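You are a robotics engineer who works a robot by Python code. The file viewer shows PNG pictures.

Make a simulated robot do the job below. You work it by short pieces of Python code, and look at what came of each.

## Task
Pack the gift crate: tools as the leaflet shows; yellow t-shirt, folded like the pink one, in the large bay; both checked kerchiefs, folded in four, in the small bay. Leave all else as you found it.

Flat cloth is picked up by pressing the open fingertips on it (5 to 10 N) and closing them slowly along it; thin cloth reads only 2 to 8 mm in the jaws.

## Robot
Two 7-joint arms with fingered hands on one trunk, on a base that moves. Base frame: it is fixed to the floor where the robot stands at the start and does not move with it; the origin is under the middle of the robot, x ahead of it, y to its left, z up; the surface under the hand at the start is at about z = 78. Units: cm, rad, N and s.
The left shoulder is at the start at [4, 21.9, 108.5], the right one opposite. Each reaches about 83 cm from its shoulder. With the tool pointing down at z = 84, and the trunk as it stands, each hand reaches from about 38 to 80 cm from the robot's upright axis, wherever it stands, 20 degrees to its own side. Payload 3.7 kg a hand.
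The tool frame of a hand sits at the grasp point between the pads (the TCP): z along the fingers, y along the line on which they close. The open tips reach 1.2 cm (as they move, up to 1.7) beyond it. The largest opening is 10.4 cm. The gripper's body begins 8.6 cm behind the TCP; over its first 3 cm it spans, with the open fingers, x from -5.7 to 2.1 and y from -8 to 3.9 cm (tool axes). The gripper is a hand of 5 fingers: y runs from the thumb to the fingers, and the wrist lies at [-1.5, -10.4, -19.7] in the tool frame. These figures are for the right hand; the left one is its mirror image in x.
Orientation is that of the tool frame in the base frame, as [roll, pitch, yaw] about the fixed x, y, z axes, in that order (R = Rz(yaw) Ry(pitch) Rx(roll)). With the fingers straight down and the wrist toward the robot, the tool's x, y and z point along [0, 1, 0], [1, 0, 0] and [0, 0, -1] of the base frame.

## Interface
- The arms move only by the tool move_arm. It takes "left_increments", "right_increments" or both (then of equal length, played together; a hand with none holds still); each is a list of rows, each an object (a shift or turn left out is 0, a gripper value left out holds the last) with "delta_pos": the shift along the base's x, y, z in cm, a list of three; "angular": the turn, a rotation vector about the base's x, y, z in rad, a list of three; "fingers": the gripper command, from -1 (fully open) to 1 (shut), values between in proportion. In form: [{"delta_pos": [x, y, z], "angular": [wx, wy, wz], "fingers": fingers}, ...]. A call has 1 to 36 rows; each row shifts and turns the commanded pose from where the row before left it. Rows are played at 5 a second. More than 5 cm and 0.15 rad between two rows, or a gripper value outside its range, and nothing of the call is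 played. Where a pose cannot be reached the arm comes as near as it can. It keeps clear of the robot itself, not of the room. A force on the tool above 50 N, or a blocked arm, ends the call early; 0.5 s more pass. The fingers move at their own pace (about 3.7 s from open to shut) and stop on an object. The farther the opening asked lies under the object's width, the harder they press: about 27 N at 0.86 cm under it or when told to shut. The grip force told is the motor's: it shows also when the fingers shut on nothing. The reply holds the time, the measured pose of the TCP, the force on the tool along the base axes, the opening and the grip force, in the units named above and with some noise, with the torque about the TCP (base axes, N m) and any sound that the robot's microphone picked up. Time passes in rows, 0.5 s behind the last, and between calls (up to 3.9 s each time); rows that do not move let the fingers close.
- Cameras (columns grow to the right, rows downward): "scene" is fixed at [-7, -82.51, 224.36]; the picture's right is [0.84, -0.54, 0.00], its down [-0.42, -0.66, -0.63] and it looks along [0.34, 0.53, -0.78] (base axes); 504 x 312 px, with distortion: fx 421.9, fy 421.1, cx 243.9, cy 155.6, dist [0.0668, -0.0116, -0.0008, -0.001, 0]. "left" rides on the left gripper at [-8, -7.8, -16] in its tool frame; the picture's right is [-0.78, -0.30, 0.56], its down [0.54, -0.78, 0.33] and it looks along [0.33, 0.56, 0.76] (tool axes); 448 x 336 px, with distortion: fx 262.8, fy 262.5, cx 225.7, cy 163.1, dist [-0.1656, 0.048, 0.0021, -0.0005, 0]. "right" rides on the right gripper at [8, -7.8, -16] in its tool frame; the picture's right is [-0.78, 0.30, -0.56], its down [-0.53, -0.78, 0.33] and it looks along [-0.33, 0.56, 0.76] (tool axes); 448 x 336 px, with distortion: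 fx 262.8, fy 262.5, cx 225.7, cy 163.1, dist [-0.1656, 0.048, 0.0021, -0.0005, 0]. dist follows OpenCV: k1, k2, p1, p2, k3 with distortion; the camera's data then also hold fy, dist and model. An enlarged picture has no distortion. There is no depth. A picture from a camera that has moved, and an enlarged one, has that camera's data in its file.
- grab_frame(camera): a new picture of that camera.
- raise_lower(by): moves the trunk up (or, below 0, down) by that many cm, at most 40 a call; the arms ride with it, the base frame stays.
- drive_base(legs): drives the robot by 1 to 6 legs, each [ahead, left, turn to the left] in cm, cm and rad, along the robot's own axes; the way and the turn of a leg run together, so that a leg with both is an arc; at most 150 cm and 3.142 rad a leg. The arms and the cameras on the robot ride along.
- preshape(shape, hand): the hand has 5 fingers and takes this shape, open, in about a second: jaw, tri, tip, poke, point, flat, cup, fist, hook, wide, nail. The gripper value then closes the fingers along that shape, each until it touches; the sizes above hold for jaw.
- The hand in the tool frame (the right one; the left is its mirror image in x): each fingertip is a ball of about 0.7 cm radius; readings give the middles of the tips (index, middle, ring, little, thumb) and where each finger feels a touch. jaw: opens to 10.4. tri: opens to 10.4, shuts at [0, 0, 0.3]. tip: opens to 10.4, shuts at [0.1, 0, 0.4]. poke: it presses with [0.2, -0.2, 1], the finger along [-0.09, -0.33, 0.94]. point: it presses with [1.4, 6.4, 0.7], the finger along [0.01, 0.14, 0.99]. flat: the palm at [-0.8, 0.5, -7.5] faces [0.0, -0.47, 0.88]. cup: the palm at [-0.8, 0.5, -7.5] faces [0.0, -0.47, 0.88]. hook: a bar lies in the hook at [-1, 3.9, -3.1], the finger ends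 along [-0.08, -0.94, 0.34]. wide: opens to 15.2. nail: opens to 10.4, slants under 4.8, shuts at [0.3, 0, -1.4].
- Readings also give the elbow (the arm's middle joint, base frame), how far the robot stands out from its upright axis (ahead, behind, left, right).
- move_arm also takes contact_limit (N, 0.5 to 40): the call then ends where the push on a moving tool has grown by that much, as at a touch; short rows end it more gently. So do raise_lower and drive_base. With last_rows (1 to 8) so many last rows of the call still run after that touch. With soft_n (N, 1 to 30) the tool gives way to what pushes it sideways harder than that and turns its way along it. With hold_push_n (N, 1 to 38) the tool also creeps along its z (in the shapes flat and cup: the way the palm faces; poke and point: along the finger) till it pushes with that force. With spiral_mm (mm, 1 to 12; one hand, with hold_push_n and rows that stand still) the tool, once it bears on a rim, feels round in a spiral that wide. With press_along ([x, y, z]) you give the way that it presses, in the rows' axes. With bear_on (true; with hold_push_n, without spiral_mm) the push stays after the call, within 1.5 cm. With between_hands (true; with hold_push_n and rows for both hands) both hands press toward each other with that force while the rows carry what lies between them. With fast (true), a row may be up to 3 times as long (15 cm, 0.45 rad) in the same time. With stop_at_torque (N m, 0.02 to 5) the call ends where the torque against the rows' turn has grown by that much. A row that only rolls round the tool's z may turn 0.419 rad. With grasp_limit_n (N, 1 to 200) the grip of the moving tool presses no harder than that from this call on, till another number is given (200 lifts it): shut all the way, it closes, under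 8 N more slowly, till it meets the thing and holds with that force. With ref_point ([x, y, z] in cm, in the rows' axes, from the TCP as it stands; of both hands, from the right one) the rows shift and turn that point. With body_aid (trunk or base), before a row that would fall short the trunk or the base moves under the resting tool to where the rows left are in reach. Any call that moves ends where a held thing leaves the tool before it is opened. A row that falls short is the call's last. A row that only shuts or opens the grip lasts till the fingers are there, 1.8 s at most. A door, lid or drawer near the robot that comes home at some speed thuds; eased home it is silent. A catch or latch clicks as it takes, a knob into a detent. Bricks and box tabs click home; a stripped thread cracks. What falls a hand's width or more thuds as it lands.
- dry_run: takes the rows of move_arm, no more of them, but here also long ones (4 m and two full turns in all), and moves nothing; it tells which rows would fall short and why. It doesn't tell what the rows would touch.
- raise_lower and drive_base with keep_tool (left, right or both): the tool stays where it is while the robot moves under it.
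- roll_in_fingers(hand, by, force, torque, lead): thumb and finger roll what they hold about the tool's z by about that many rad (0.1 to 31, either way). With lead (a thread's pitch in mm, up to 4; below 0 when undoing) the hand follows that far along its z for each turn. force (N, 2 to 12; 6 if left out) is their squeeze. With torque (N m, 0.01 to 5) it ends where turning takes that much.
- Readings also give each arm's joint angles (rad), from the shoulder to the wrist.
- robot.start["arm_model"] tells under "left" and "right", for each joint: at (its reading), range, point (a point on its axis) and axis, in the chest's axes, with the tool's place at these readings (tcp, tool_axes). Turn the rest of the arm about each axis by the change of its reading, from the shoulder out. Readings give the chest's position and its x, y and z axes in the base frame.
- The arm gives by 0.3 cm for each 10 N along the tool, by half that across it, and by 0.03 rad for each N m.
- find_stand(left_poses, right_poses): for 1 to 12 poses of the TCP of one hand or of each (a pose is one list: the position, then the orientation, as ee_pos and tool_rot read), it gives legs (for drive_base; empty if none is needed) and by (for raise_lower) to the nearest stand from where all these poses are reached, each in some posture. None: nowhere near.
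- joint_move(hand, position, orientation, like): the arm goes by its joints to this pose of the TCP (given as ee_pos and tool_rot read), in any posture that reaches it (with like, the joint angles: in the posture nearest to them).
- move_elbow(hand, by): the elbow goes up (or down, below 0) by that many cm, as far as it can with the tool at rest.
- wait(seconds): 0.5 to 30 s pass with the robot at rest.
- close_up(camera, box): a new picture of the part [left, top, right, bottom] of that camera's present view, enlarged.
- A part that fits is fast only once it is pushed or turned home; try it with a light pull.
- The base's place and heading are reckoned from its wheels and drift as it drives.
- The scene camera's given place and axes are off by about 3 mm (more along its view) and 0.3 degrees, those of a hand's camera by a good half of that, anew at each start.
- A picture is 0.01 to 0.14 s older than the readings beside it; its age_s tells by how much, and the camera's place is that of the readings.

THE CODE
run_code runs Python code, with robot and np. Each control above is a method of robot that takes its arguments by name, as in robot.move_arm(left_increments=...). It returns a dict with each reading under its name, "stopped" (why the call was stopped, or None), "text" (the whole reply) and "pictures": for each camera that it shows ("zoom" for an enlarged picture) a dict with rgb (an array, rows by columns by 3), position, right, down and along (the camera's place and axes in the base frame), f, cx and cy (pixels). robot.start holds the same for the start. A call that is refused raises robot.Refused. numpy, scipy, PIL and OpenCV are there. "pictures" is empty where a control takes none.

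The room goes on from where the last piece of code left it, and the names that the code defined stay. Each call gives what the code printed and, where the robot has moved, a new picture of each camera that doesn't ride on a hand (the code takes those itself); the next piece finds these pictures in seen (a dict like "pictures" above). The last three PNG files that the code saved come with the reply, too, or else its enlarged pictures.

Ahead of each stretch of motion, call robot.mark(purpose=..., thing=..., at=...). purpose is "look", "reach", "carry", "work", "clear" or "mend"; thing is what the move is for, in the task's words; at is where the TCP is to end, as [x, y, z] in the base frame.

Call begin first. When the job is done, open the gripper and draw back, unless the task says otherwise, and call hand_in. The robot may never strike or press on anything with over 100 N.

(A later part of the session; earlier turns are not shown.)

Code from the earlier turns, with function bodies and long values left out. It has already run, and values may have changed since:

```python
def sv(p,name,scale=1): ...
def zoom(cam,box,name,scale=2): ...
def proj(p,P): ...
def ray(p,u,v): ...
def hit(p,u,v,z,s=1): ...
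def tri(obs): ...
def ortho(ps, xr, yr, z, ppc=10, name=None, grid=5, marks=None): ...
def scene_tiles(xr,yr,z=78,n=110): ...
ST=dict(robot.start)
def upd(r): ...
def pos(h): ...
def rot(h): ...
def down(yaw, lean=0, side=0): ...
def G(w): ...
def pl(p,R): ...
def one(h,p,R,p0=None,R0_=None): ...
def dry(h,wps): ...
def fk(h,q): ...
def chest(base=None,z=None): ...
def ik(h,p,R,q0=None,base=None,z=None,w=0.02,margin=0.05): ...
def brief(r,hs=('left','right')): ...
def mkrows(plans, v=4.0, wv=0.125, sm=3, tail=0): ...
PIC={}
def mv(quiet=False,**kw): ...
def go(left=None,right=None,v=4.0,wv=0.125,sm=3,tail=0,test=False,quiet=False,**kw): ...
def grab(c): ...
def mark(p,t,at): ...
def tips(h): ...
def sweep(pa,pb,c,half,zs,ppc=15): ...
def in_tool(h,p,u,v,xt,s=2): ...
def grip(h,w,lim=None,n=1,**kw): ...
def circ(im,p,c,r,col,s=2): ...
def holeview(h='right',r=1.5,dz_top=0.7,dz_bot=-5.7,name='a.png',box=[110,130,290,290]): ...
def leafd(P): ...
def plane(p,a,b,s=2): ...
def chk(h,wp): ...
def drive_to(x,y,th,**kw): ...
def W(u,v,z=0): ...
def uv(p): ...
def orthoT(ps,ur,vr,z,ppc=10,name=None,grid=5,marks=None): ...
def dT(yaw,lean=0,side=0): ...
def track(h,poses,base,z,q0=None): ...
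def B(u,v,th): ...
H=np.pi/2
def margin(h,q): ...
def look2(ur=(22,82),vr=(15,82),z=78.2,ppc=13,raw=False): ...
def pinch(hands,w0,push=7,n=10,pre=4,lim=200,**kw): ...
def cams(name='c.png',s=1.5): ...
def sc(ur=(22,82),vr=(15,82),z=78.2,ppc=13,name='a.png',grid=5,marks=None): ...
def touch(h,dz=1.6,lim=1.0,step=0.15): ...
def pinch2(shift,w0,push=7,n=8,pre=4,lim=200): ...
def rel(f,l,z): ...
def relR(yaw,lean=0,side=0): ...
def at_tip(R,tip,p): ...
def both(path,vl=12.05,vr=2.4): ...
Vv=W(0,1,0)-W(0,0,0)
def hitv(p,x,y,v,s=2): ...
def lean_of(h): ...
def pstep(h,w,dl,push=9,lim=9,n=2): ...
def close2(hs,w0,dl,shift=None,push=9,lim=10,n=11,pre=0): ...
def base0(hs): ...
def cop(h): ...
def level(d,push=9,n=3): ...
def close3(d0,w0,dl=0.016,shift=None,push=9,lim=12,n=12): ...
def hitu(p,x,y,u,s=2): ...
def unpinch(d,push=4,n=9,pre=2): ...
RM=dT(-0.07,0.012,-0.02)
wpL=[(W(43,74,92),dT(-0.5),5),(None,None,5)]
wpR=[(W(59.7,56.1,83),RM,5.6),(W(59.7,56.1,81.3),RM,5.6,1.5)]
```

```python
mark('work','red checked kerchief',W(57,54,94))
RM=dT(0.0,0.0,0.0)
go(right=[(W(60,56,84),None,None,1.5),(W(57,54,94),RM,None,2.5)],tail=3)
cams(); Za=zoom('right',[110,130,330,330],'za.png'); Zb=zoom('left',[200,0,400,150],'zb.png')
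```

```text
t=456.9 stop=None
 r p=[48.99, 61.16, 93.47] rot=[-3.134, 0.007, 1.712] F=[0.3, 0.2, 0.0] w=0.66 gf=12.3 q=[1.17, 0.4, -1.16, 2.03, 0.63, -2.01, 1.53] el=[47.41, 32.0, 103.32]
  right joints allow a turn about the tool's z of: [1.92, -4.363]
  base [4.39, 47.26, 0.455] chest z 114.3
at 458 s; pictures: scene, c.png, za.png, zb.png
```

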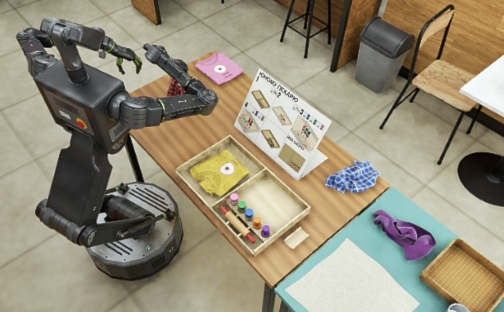

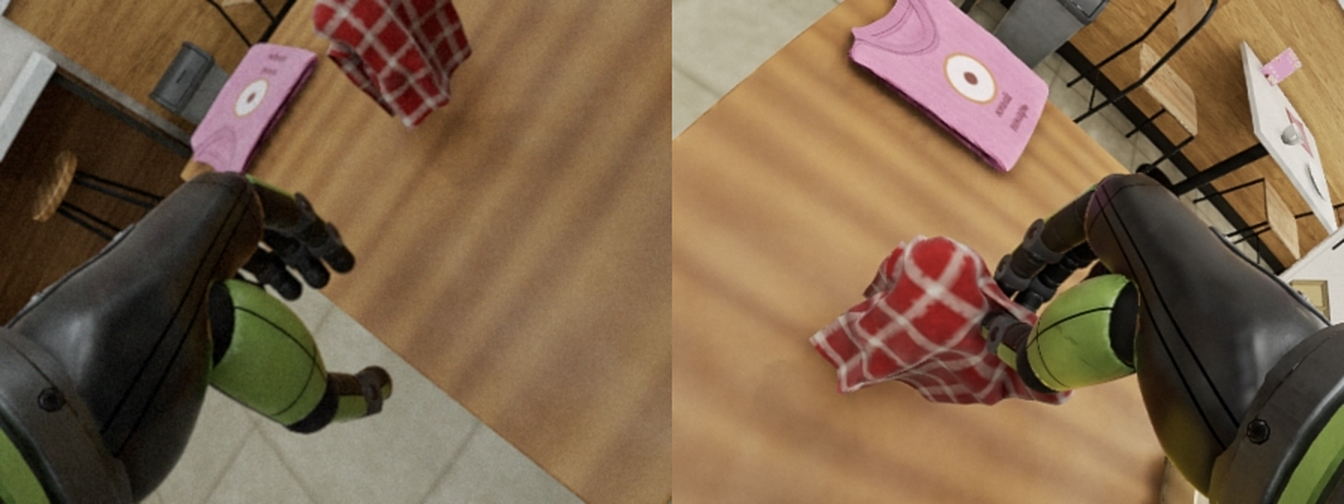

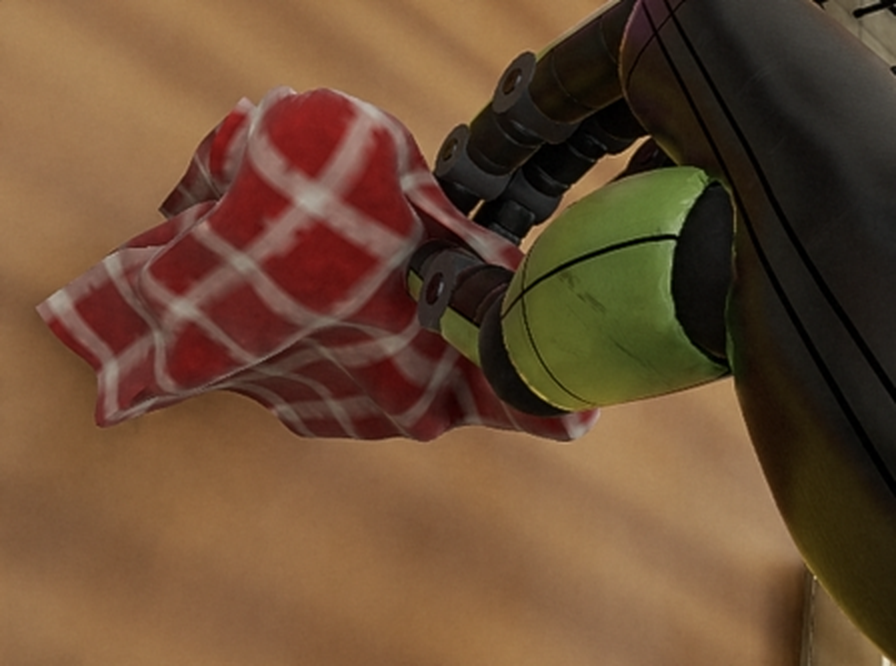

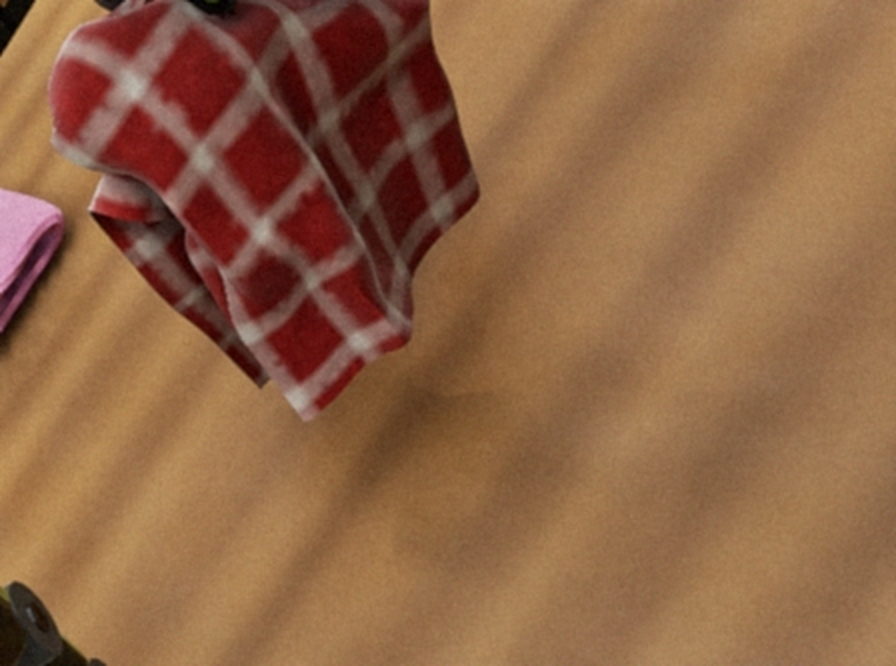

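```python
pc=np.ravel(proj(grab('scene'),W(57,54,87)))
Yc=zoom('scene',[int(pc[0]-24),int(pc[1]-16),int(pc[0]+24),int(pc[1]+16)],'z.png')
for k,(a,b) in {'cornerNearL':((38,310),(308,420)),'crest':((100,425),(410,342)),'nearR':((597,420),(478,195)),'farL':((162,213),(263,386)),'ridgeL':((270,95),(55,130))}.items():
    X,res=tri([(Za,*a,2),(Zb,*b,2)]); print(k,uv(X),res)
print(uv(pos('right')))
```

```text
cornerNearL [53.39 60.4  83.44] [0.23 0.23]
crest [51.35 57.32 83.75] [0.26 0.26]
nearR [58.72 42.68 79.29] [4.63 4.63]
farL [58.34 58.56 80.86] [0.24 0.24]
ridgeL [57.4  59.34 93.95] [0.3 0.3]
[56.78 54.01 93.47]
at 458 s; pictures: z.png
```

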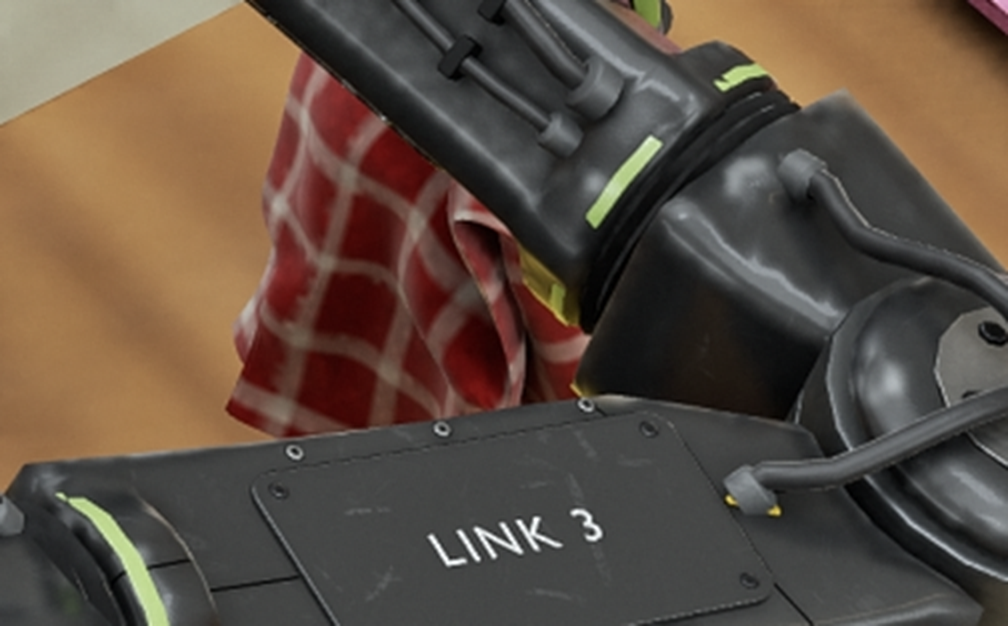

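```python
def Wb(a,l,z):
    b=ST['robot x, y, heading']; return np.array([b[0]+a*np.cos(b[2])-l*np.sin(b[2]),b[1]+a*np.sin(b[2])+l*np.cos(b[2]),z])
mark('carry','red checked kerchief',W(50.2,-10.5,82.5))
th=ST['robot x, y, heading'][2]
wp=[(Wb(39.6,-20,98),down(th+H),None,3)]
go(right=wp,test=True); go(right=wp)
drive_to(*B(10.6,-12,0))
print(uv(pos('right')),uv(pos('left')))
cams()
pc=np.ravel(proj(grab('scene'),W(50,-25,88)))
Yc=zoom('scene',[int(pc[0]-45),int(pc[1]-30),int(pc[0]+45),int(pc[1]+30)],'z.png')
```

```text
18 rows: every row is in reach
right fingertips at the last pose, as now bent (base frame): [[47.8, 47.4, 97.5], [49.3, 48.0, 97.5], [51.1, 48.4, 97.9], [52.4, 49.2, 99.1], [48.9, 46.3, 97.8]]
t=461.6 stop=None
 r p=[48.9, 46.71, 98.0] rot=[-3.138, -0.006, -2.688] F=[0.3, 0.5, -0.1] w=0.53 gf=11.9 q=[1.17, 1.06, -0.95, 1.93, 1.92, -1.42, -0.74] el=[43.9, 12.2, 108.89]
  right joints allow a turn about the tool's z of: [3.665, -2.618]
  base [4.39, 47.26, 0.455] chest z 114.4
t=465.5 stop=None
 l p=[48.87, 11.7, 91.96] rot=[3.142, 0.003, 0.885] F=[-0.8, -0.1, 0.0] w=4.97 gf=0.1 q=[1.12, 1.13, -1.16, 2.27, 1.25, -1.07, 0.3] el=[23.2, 42.01, 108.48]
 r p=[54.23, -24.02, 98.02] rot=[-3.138, -0.005, -3.004] F=[0.3, 0.0, -0.2] w=0.53 gf=11.6 q=[1.17, 1.06, -0.95, 1.93, 1.92, -1.42, -0.74] el=[38.9, -55.4, 108.9]
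  base [11.76, -10.1, 0.143] chest z 114.4
[ 50.5  -31.1   98.02] [50.    5.02 91.96]
at 467 s; pictures: scene, c.png, z.png
```

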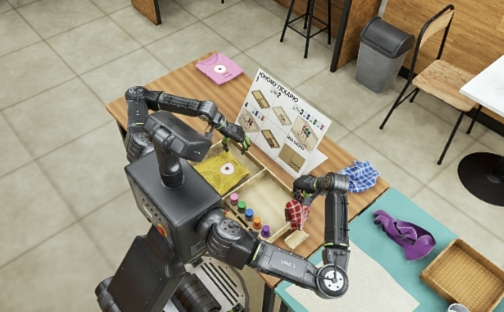

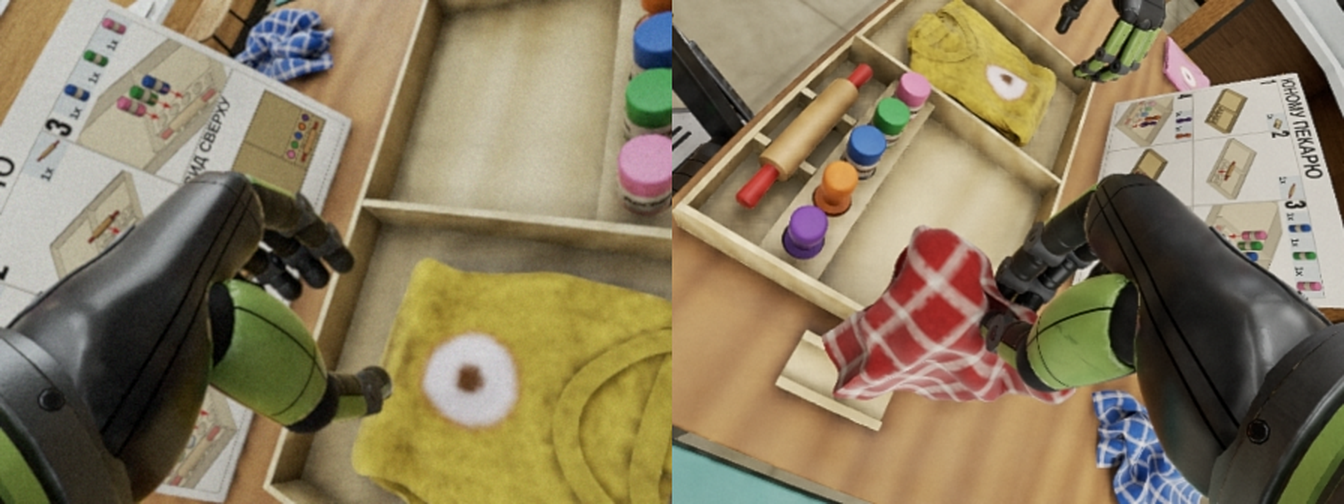

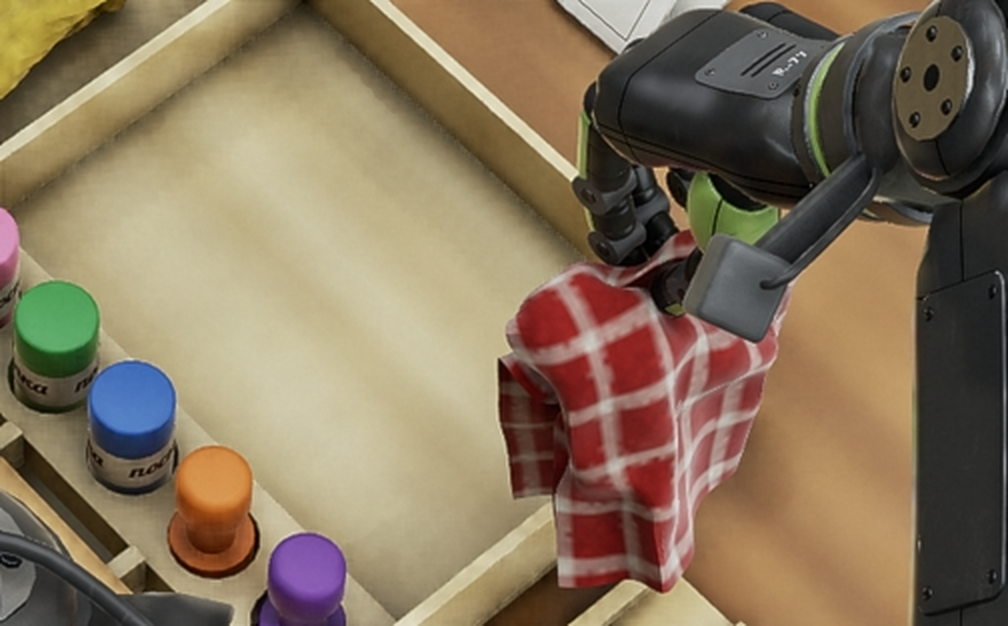

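```python
orthoT([PIC['right']],(28,66),(-38,2),83.2,20,'a.png',2)
orthoT([PIC['left']],(28,66),(-38,2),83.2,20,'b.png',2)
```

```text
at 467 s; pictures: a.png, b.png
```

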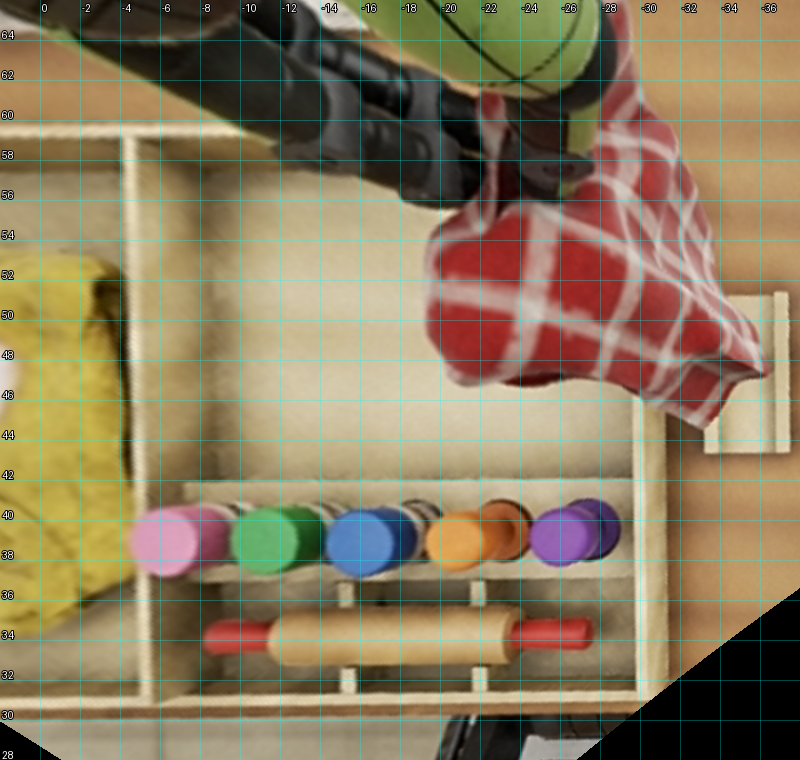

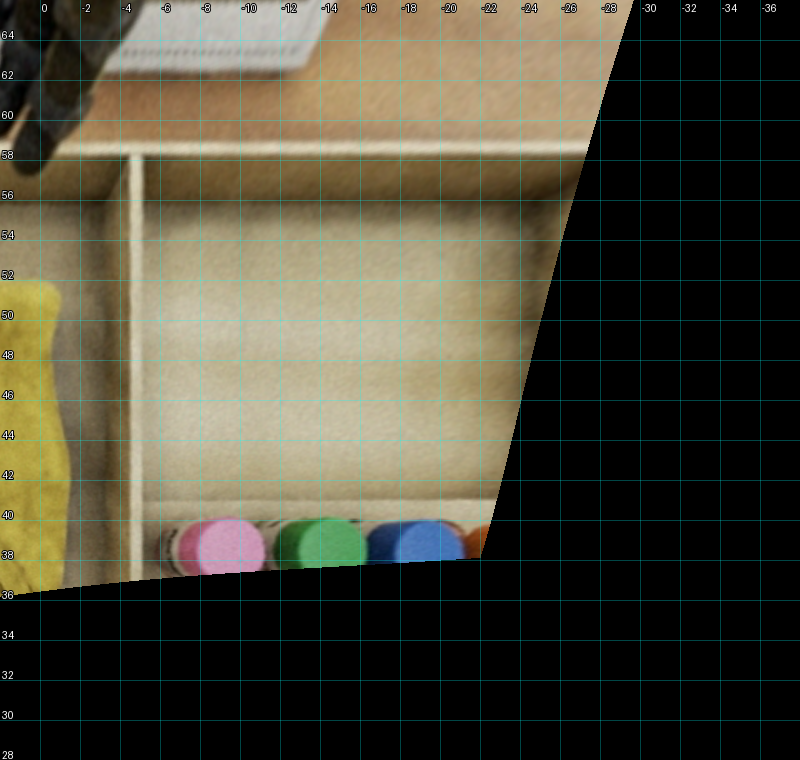

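```python
RP=dT(H,0,0)
wp=[(W(50.7,v,z),RP,None,s) for v,z,s in[(-31.5,94.5,2.5),(-27,91.5,2.8),(-20,87.3,2.8),(-14,84,2.5),(-10.3,81.8,1.8)]]
go(right=wp,test=True); go(right=wp,tail=1)
cams()
pc=np.ravel(proj(grab('scene'),W(50,-17,80)))
Yc=zoom('scene',[int(pc[0]-36),int(pc[1]-24),int(pc[0]+36),int(pc[1]+24)],'z.png')
```

```text
14 rows: every row is in reach
right fingertips at the last pose, as now bent (base frame): [[51.0, -2.5, 81.3], [52.6, -2.4, 81.4], [54.3, -2.6, 81.7], [55.8, -2.2, 82.9], [51.5, -3.9, 81.6]]
t=470.2 stop=None
 r p=[51.54, -3.35, 81.72] rot=[3.14, -0.005, -3.004] F=[0.3, -0.1, 0.0] w=0.42 gf=12.0 q=[0.98, 0.51, -1.24, 1.79, 1.35, -1.09, -0.45] el=[45.11, -41.3, 99.1]
  right joints allow a turn about the tool's z of: [2.793, -2.443]
  base [11.76, -10.11, 0.143] chest z 114.5
at 470 s; pictures: scene, c.png, z.png
```

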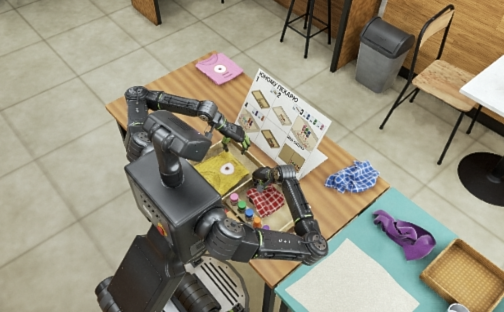

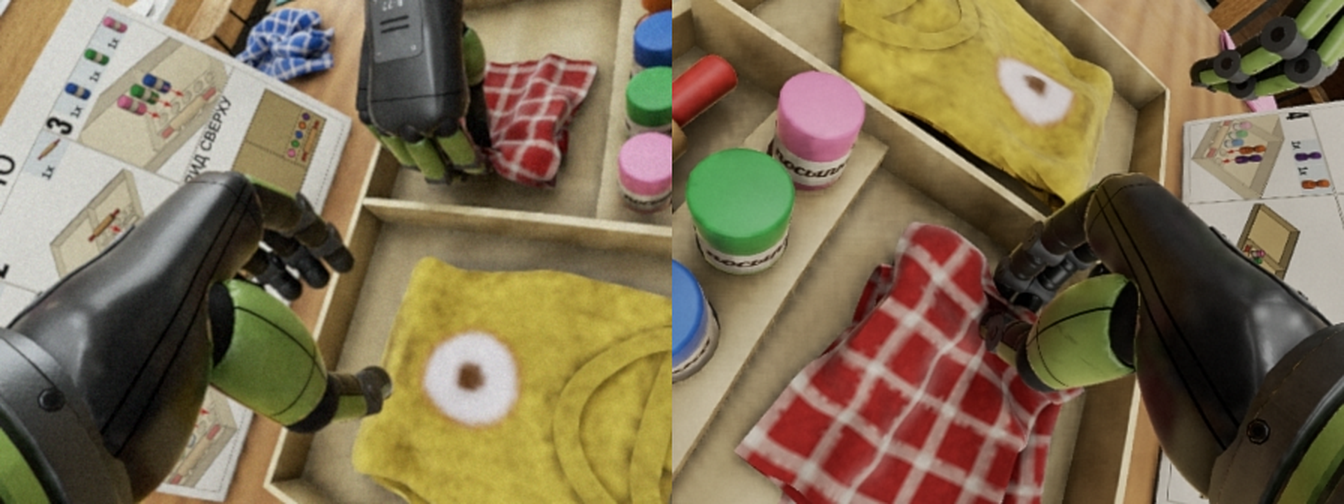

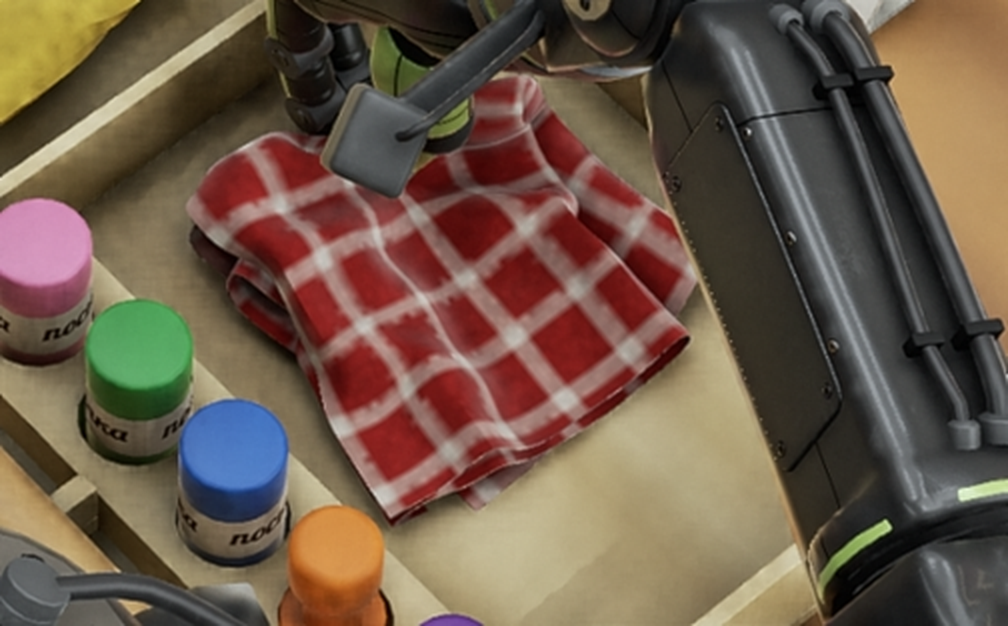

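```python
mark('clear','red checked kerchief',W(54,-22,92))
go(right=[(W(50.7,-10.2,81.1),RP,None,1)],sm=1,quiet=True)
r=mv(right_increments=[{'fingers':G(w)} for w in(1.5,2.5,3,3)])
go(right=[(W(50.7,-10.2,85.5),RP,3,1.5),(W(57,-24,92),dT(0.6),5.2)],tail=1)
cams()
Yc=zoom('scene',[int(pc[0]-36),int(pc[1]-24),int(pc[0]+36),int(pc[1]+24)],'z.png')
Za=zoom('left',[265,10,425,150],'za.png')
```

```text
t=472.8 stop=None
 r p=[51.65, -3.34, 81.17] rot=[3.14, 0.005, -3.004] F=[0.3, 0.3, 0.1] w=3.04 gf=0.2 q=[0.97, 0.51, -1.25, 1.79, 1.33, -1.08, -0.46] el=[44.9, -41.39, 98.93]
  right joints allow a turn about the tool's z of: [1.92, -2.443]
  base [11.76, -10.11, 0.143] chest z 114.5
t=476.2 stop=None
 r p=[59.74, -16.16, 91.96] rot=[-3.14, -0.004, 2.302] F=[0.3, 0.1, 0.2] w=5.11 gf=0.0 q=[1.07, 0.85, -1.05, 2.08, 1.03, -1.27, 0.53] el=[42.19, -50.71, 104.52]
  right joints allow a turn about the tool's z of: [2.793, -3.491]
  base [11.76, -10.11, 0.143] chest z 114.3
at 476 s; pictures: scene, c.png, z.png, za.png
```

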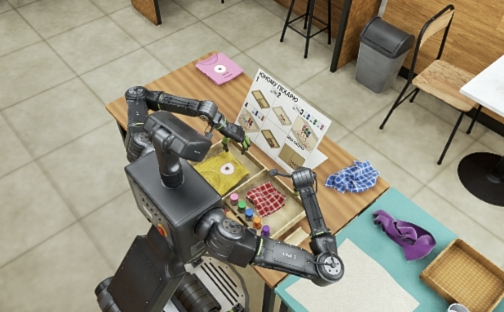

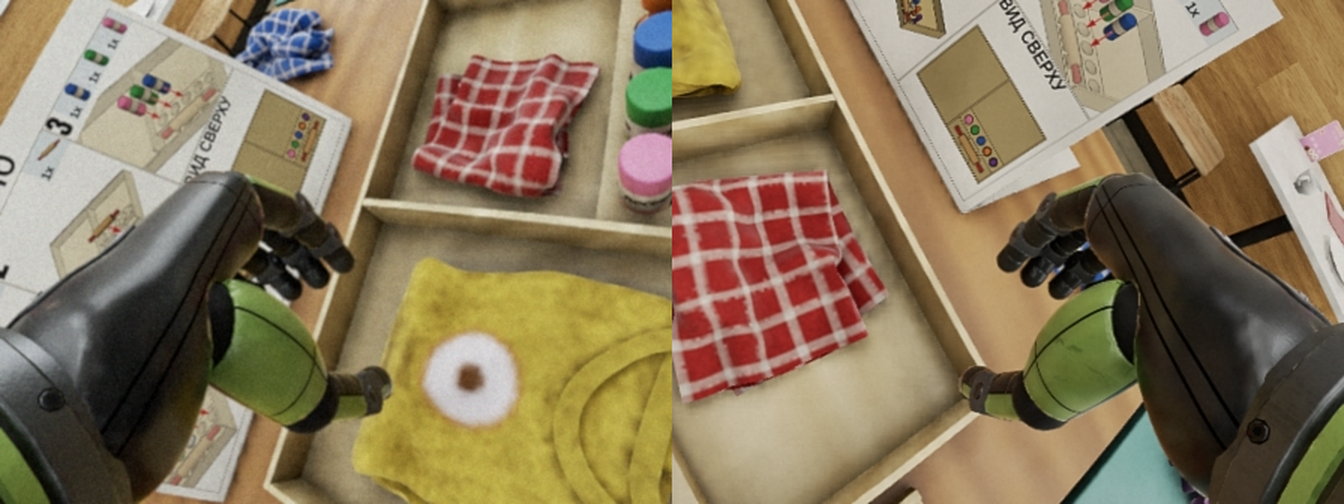

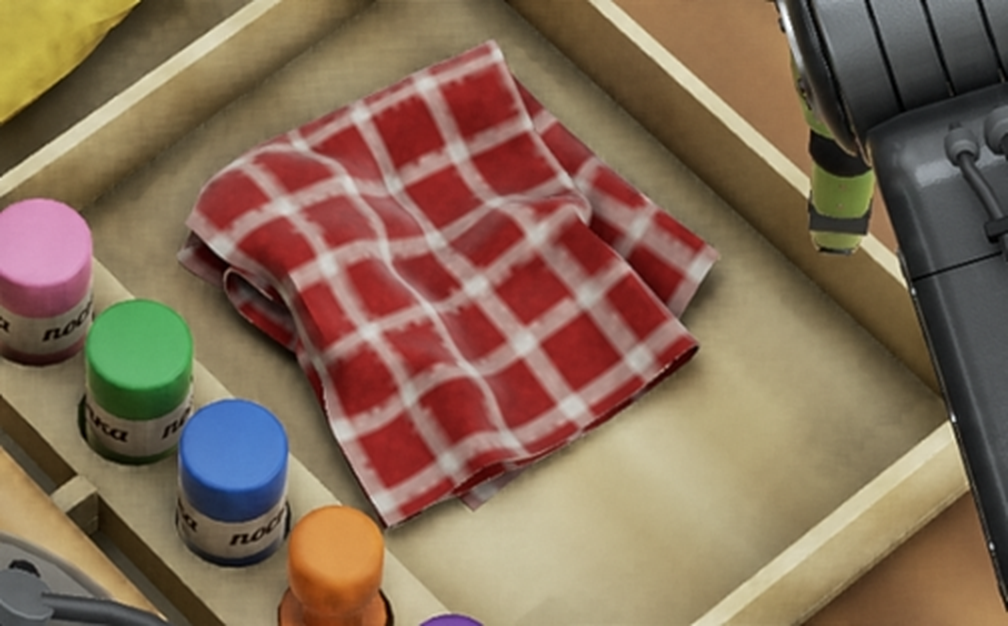

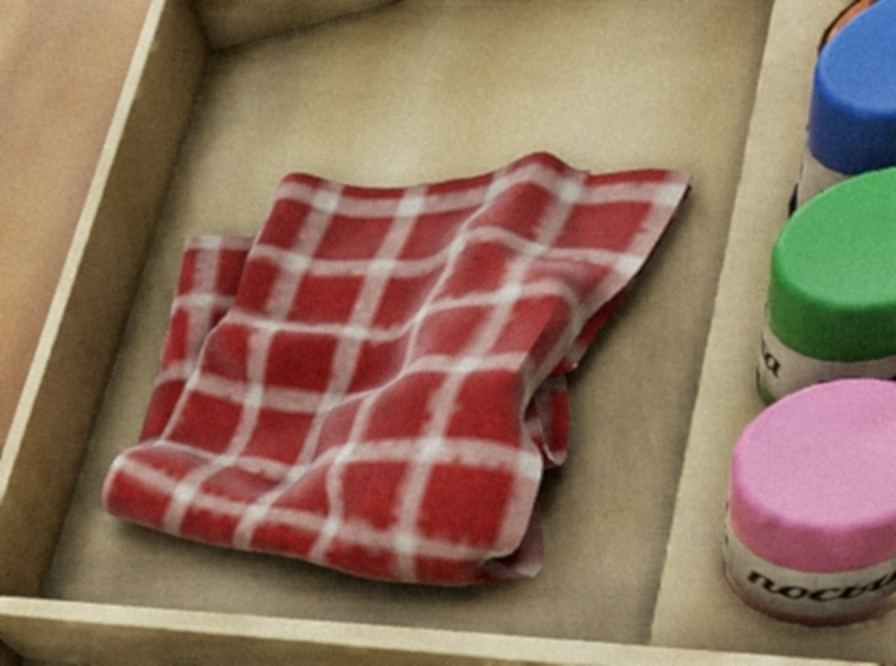

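```python
orthoT([Yc],(40,62),(-28,-3),79.8,34,'a.png',2)
for k,(a,b) in {'tailNear':((690,172),(390,528)),'tailFar':((287,173),(698,347)),'lowFar':((188,238),(717,252)),'foldFar':((110,480),(493,42)),'crest':((540,153),(498,455)),'x1':((425,450),(287,205)),'x2':((460,365),(328,268)),'x3':((505,290),(370,332)),'x4':((570,190),(455,465)),'x5':((345,452),(350,188)),'x6':((255,395),(460,153))}.items():
    X,res=tri([(Za,*a,2),(Yc,*b,2)]); print(k,uv(X),res)
T=sc((66,100),(-45,-12),78.6,24,'b.png')
```

```text
tailNear [ 42.29 -20.04  79.7 ] [0.09 0.09]
tailFar [ 53.33 -21.73  80.54] [0.01 0.01]
lowFar [ 56.15 -19.63  80.64] [0. 0.]
foldFar [55.58 -9.77 81.79] [0.04 0.04]
crest [ 45.92 -20.67  80.68] [0.05 0.05]
x1 [ 46.45 -10.39  82.12] [0.06 0.06]
x2 [ 46.05 -12.9   82.01] [0.16 0.16]
x3 [ 45.56 -15.34  81.71] [0.09 0.09]
x4 [ 45.04 -19.8   80.02] [0.01 0.01]
x5 [ 48.71 -10.81  81.39] [0.06 0.06]
x6 [ 51.67 -12.41  82.05] [0.15 0.15]
at 476 s; pictures: a.png, b.png
```

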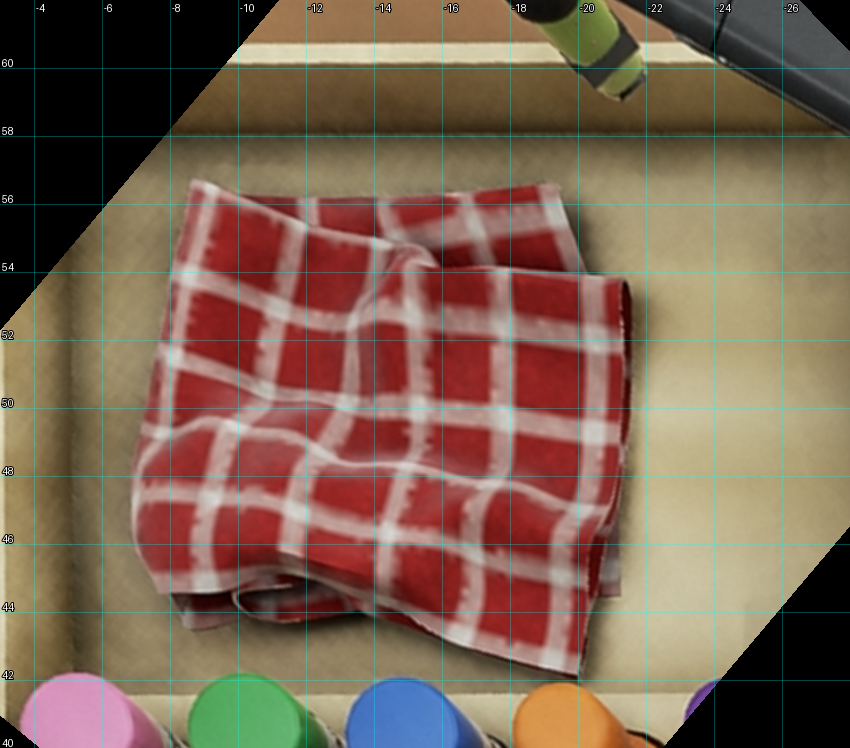

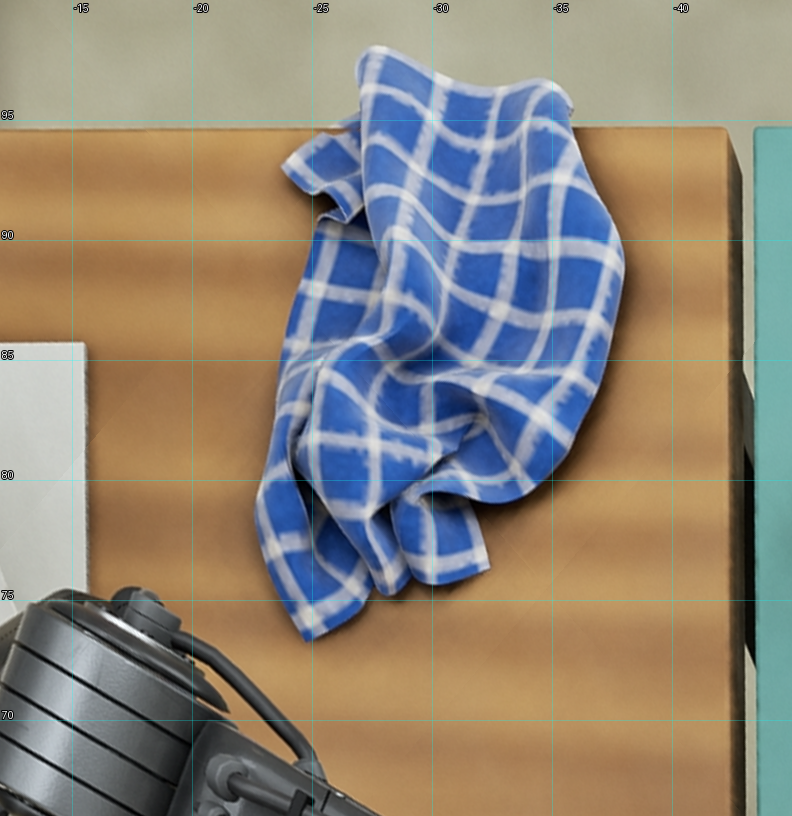

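```python
pc=np.ravel(proj(grab('scene'),W(82,-29,80)))
Yc=zoom('scene',[int(pc[0]-33),int(pc[1]-22),int(pc[0]+33),int(pc[1]+22)],'z.png')
Za=zoom('left',[150,0,235,62],'za.png')
```

```text
at 476 s; pictures: z.png, za.png
```

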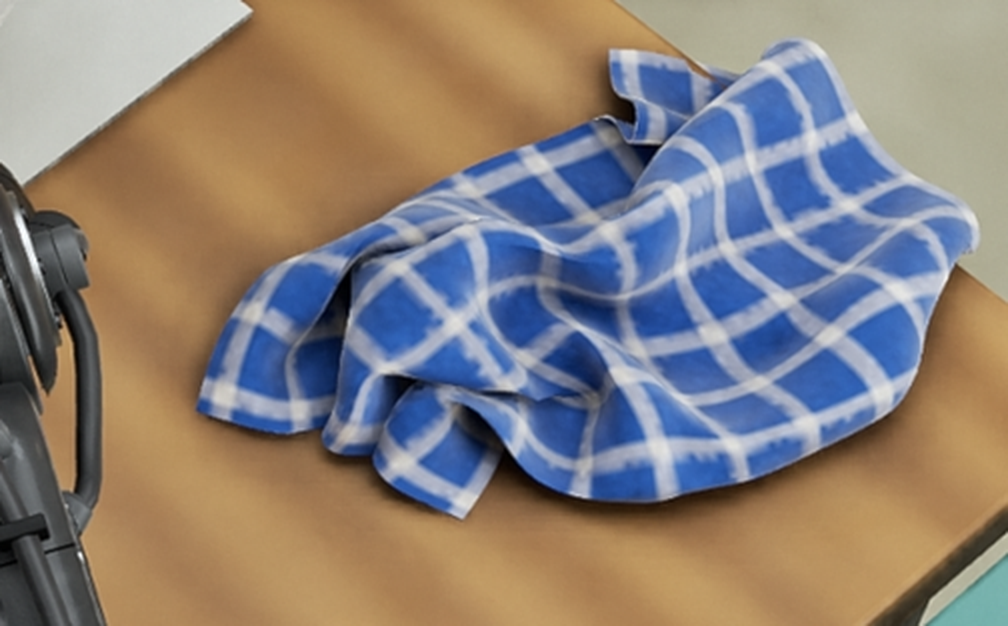

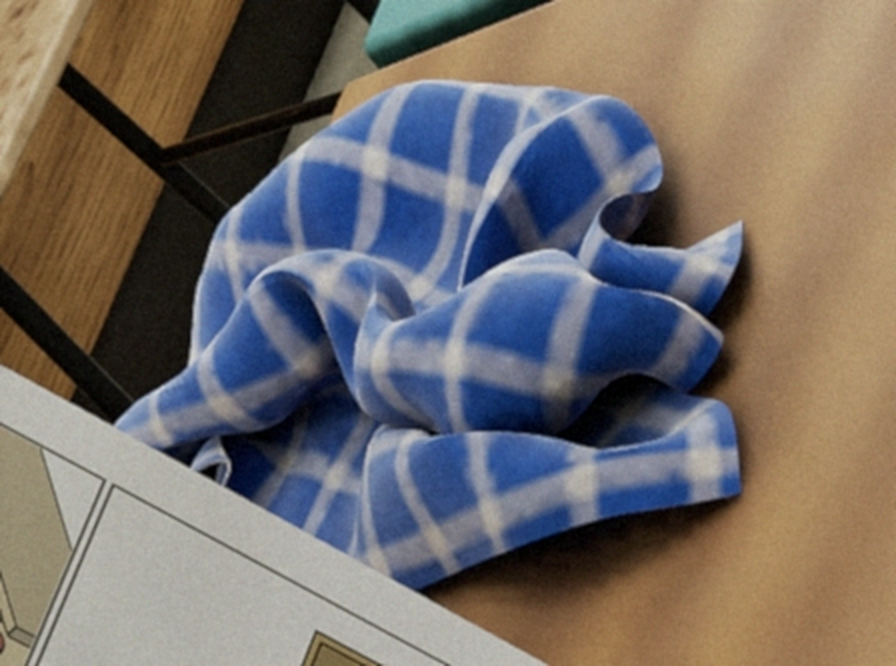

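```python
for k,(a,b) in {'P1':((740,495),(197,410)),'c0':((705,462),(215,402)),'c1':((582,488),(252,315)),'c2':((487,505),(318,262)),'c3':((435,545),(400,228)),'P2':((742,220),(462,518)),'p2a':((705,268),(405,467)),'p2b':((598,235),(450,398)),'mid':((722,342),(328,448)),'m1':((562,385),(400,270)),'m2':((455,360),(468,235)),'r1':((622,185),(580,472)),'top':((555,255),(455,325))}.items():
    X,res=tri([(Za,*a,2),(Yc,*b,2)]); print(k,uv(X),res)
```

```text
P1 [ 73.15 -24.88  78.75] [0.04 0.04]
c0 [ 73.52 -25.19  79.42] [0.11 0.11]
c1 [ 75.9  -24.2   80.41] [0.01 0.01]
c2 [ 78.72 -24.2   80.51] [0.06 0.06]
c3 [ 82.05 -24.65  79.37] [0.3 0.3]
P2 [ 76.19 -32.51  78.82] [0.04 0.04]
p2a [ 75.82 -30.47  79.55] [0.02 0.02]
p2b [ 77.55 -30.27  81.18] [0.04 0.04]
mid [ 74.71 -28.51  79.33] [0.04 0.04]
m1 [ 78.72 -26.83  81.09] [1.16 1.16]
m2 [ 81.14 -27.36  81.8 ] [0.81 0.81]
r1 [ 79.71 -33.83  79.47] [0.05 0.05]
top [ 78.44 -29.23  82.01] [0.61 0.61]
at 476 s; pictures: none, as the robot has not moved
```

```python
mark('reach','blue checked kerchief',W(75.9,-24.2,79.8))
RQ=dT(H+0.05,0.0,-0.4)
wp=[(W(68,-26,89),dT(1.2,0,-0.25),3.8),(W(74,-24.4,84.5),RQ,3.8,2.5)]
print(chk('right',wp+[(W(75.9,-24.2,79.8),RQ)]))
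go(right=wp+[(W(75.9,-24.2,79.8),RQ)],test=True)
go(right=wp,tail=1)
cams(); Zb=zoom('right',[130,100,330,330],'zb.png'); Za=zoom('left',[150,0,235,62],'za.png')
```

```text
[13.6 12.7 11.4 10.2  9.   7.8  6.8  5.7  4.6  3.8  3.6  4.2  4.8]
13 rows: every row is in reach
right fingertips at the last pose, as now bent (base frame): [[77.5, -10.5, 79.2], [79.0, -10.2, 79.8], [80.4, -10.0, 80.9], [81.2, -9.6, 82.6], [79.2, -17.0, 79.5]]
t=478.8 stop=None
 r p=[76.55, -14.08, 84.52] rot=[3.138, 0.407, -2.956] F=[0.8, -0.2, -0.9] w=3.74 gf=0.0 q=[1.11, 0.51, -1.04, 1.1, 1.59, -1.05, -1.4] el=[47.01, -41.1, 102.61]
  right joints allow a turn about the tool's z of: [4.189, -1.047]
  base [11.76, -10.11, 0.143] chest z 114.3
at 479 s; pictures: scene, c.png, zb.png, za.png
```

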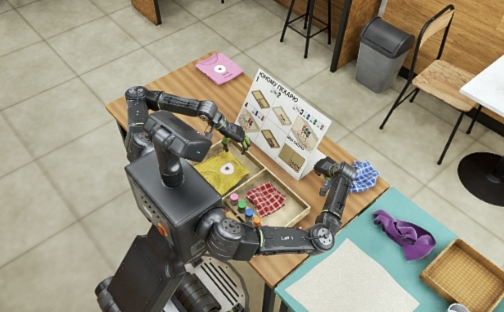

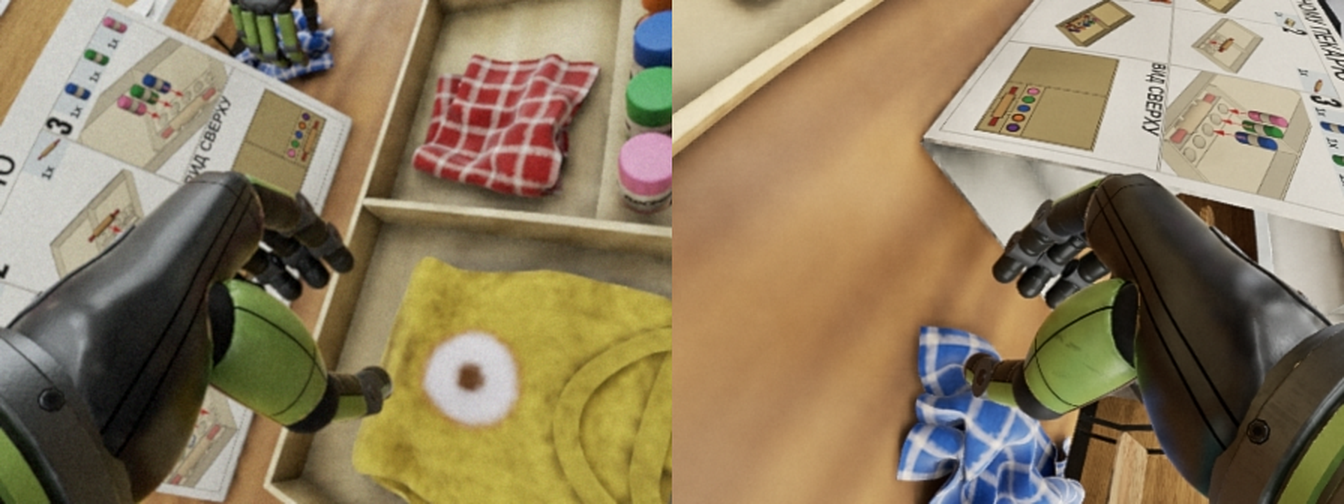

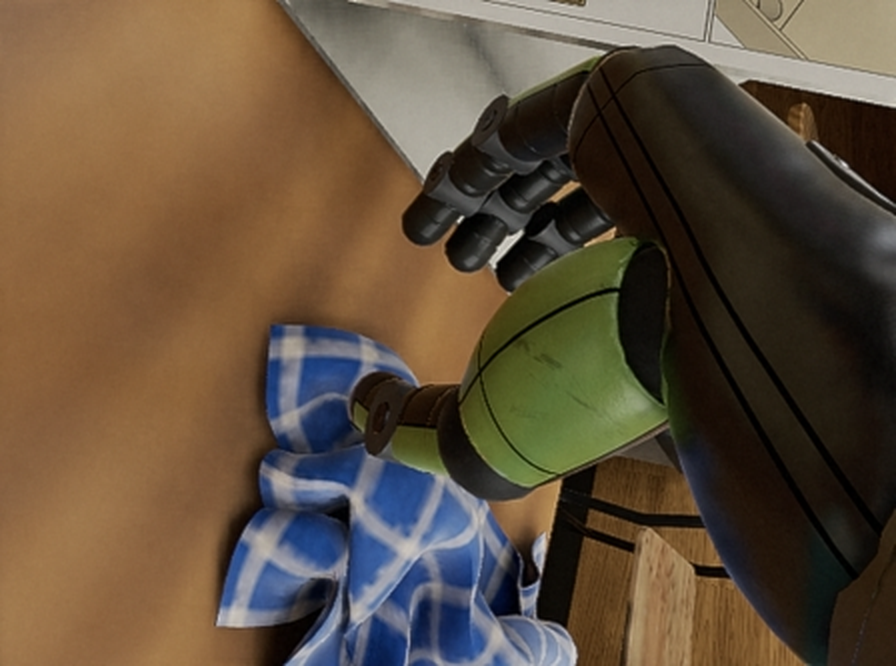

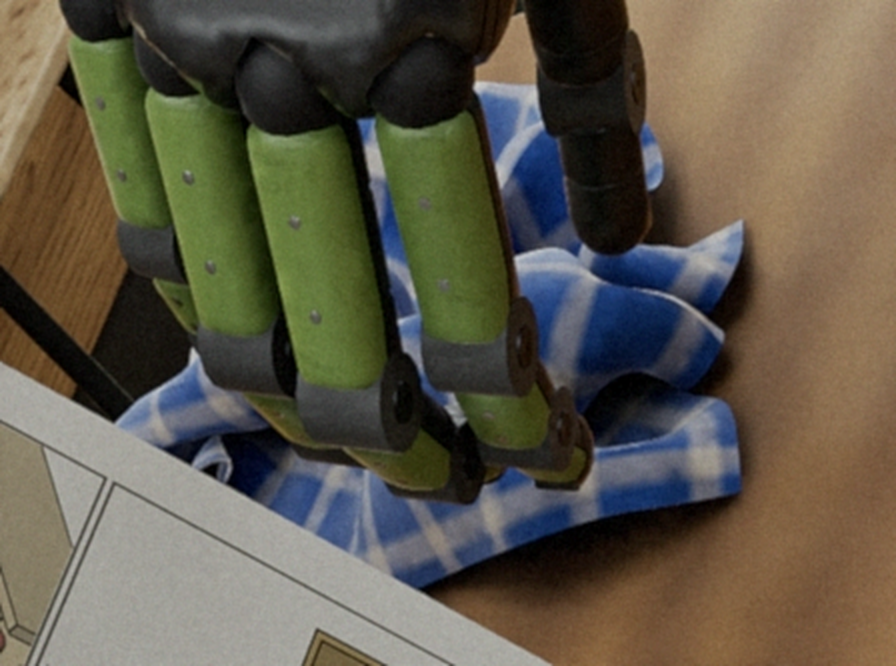

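```python
for k,xy,z in (('P1',(272,325),78.7),('valley edge',(278,447),78.5),('valley mid',(330,440),78.5),('P2',(218,627),78.7),('c1',(372,352),80.3),('crest edge',(266,400),79.7)): print(k,uv(hit(Zb,*xy,z,2)))
print(uv(pos('right')),[uv(t) for t in tips('right')])
```

```text
P1 [ 74.35 -24.83  78.7 ]
valley edge [ 76.99 -27.66  78.5 ]
valley mid [ 79.06 -26.47  78.5 ]
P2 [ 77.61 -32.54  78.7 ]
c1 [ 77.41 -23.94  80.3 ]
crest edge [ 74.66 -27.15  79.7 ]
[ 73.96 -24.25  84.52] [array([ 73.39, -21.7 ,  83.95]), array([ 75.01, -21.66,  84.63]), array([ 76.35, -21.39,  85.59]), array([ 77.35, -21.23,  87.35]), array([ 74.21, -26.88,  84.16])]
at 479 s; pictures: none, as the robot has not moved
```

```python
RQ=dT(H+0.05,0.045,-0.4)
base0(['right'])
go(right=[(W(76.1,-24.1,81.8),RQ,3.8,1.5),(W(76.8,-24.1,80.2),RQ,3.8,1.0)],sm=2,quiet=True)
level({'right':0.0},push=5,n=4)
Zb=zoom('right',[130,100,330,330],'zb.png'); Za=zoom('left',[150,0,235,62],'za.png')
```

```text
right lean 0.045 [ 0.8  2.  -0.2] [-0.7, -0.4, 3.7] [79.64 80.3  81.26 83.01 79.78] ['right_touch: [[1.0, 2.72, 1.21], -, -, -, [0.35, -3.04, 1.18]]']
at 482 s; pictures: scene, zb.png, za.png
```

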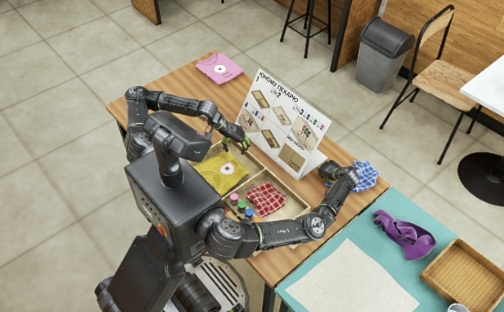

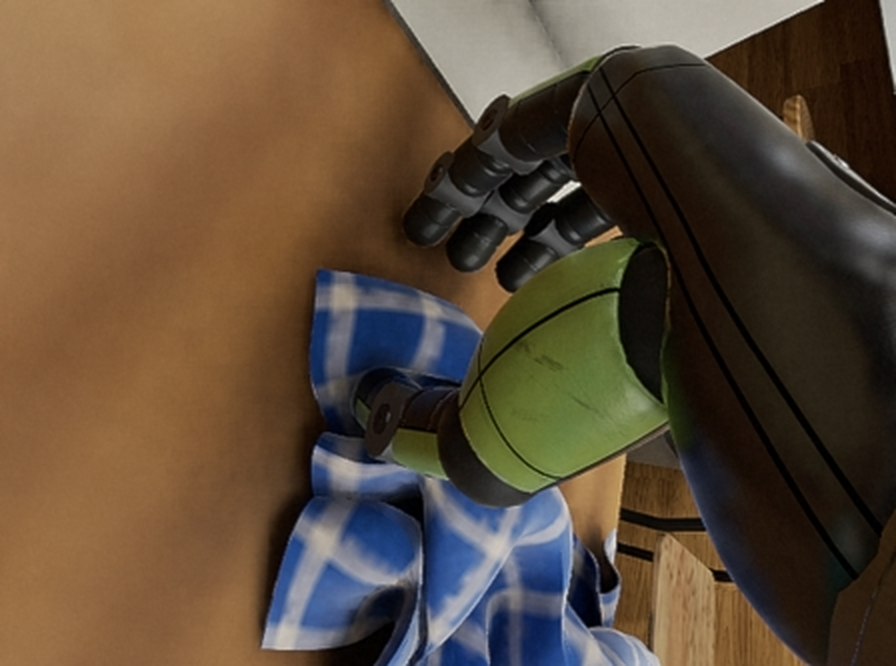

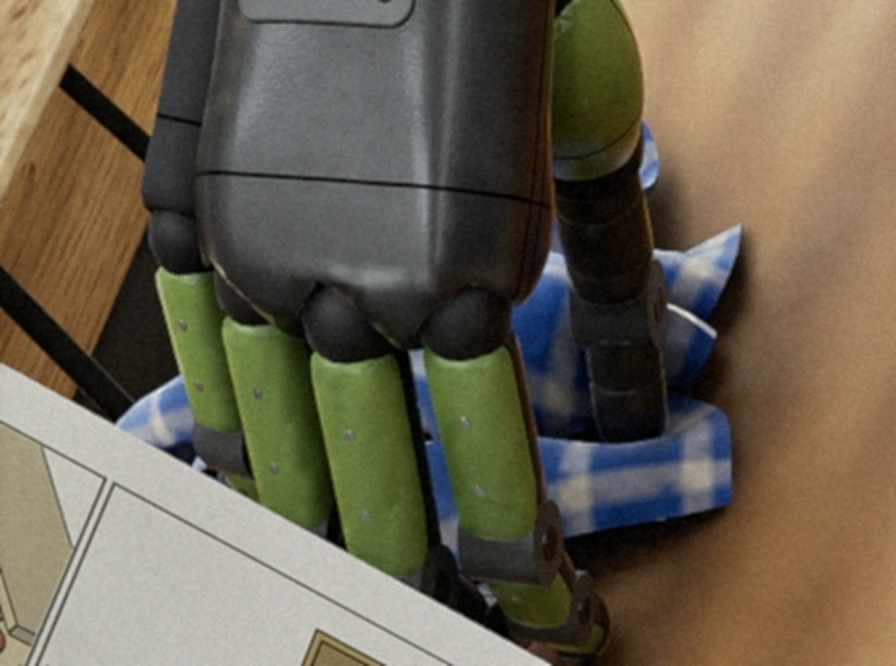

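```python
r=close3({'right':0.008},3.8,dl=0.02,shift={'right':-1.6*Vv},push=5,lim=12,n=9)
Zb=zoom('right',[130,100,330,330],'zb.png'); Za=zoom('left',[150,0,235,62],'za.png')
```

```text
t=484.1 stop=None
 r p=[79.83, -14.79, 80.05] rot=[3.064, 0.399, -2.98] F=[0.5, 2.9, 5.6] w=1.15 gf=12.0 q=[1.1, 0.35, -0.95, 0.68, 1.7, -1.08, -1.75] el=[47.91, -36.3, 101.69]
  right_touch: [[0.84, 1.23, 1.26], -, -, -, -] | right joints allow a turn about the tool's z of: [0.698, -0.175]
  base [11.76, -10.11, 0.143] chest z 114.3
right [ 77.11 -25.4   80.05] lean 0.071 cop [ 0.5  1.1 -0.1] [[0.48, 1.12, 0.25], [-1.13, 1.08, 0.18], [-2.82, 0.77, 0.01], [-4.32, 0.97, -1.17], [0.08, -0.26, -0.1]]
at 485 s; pictures: scene, zb.png, za.png
```

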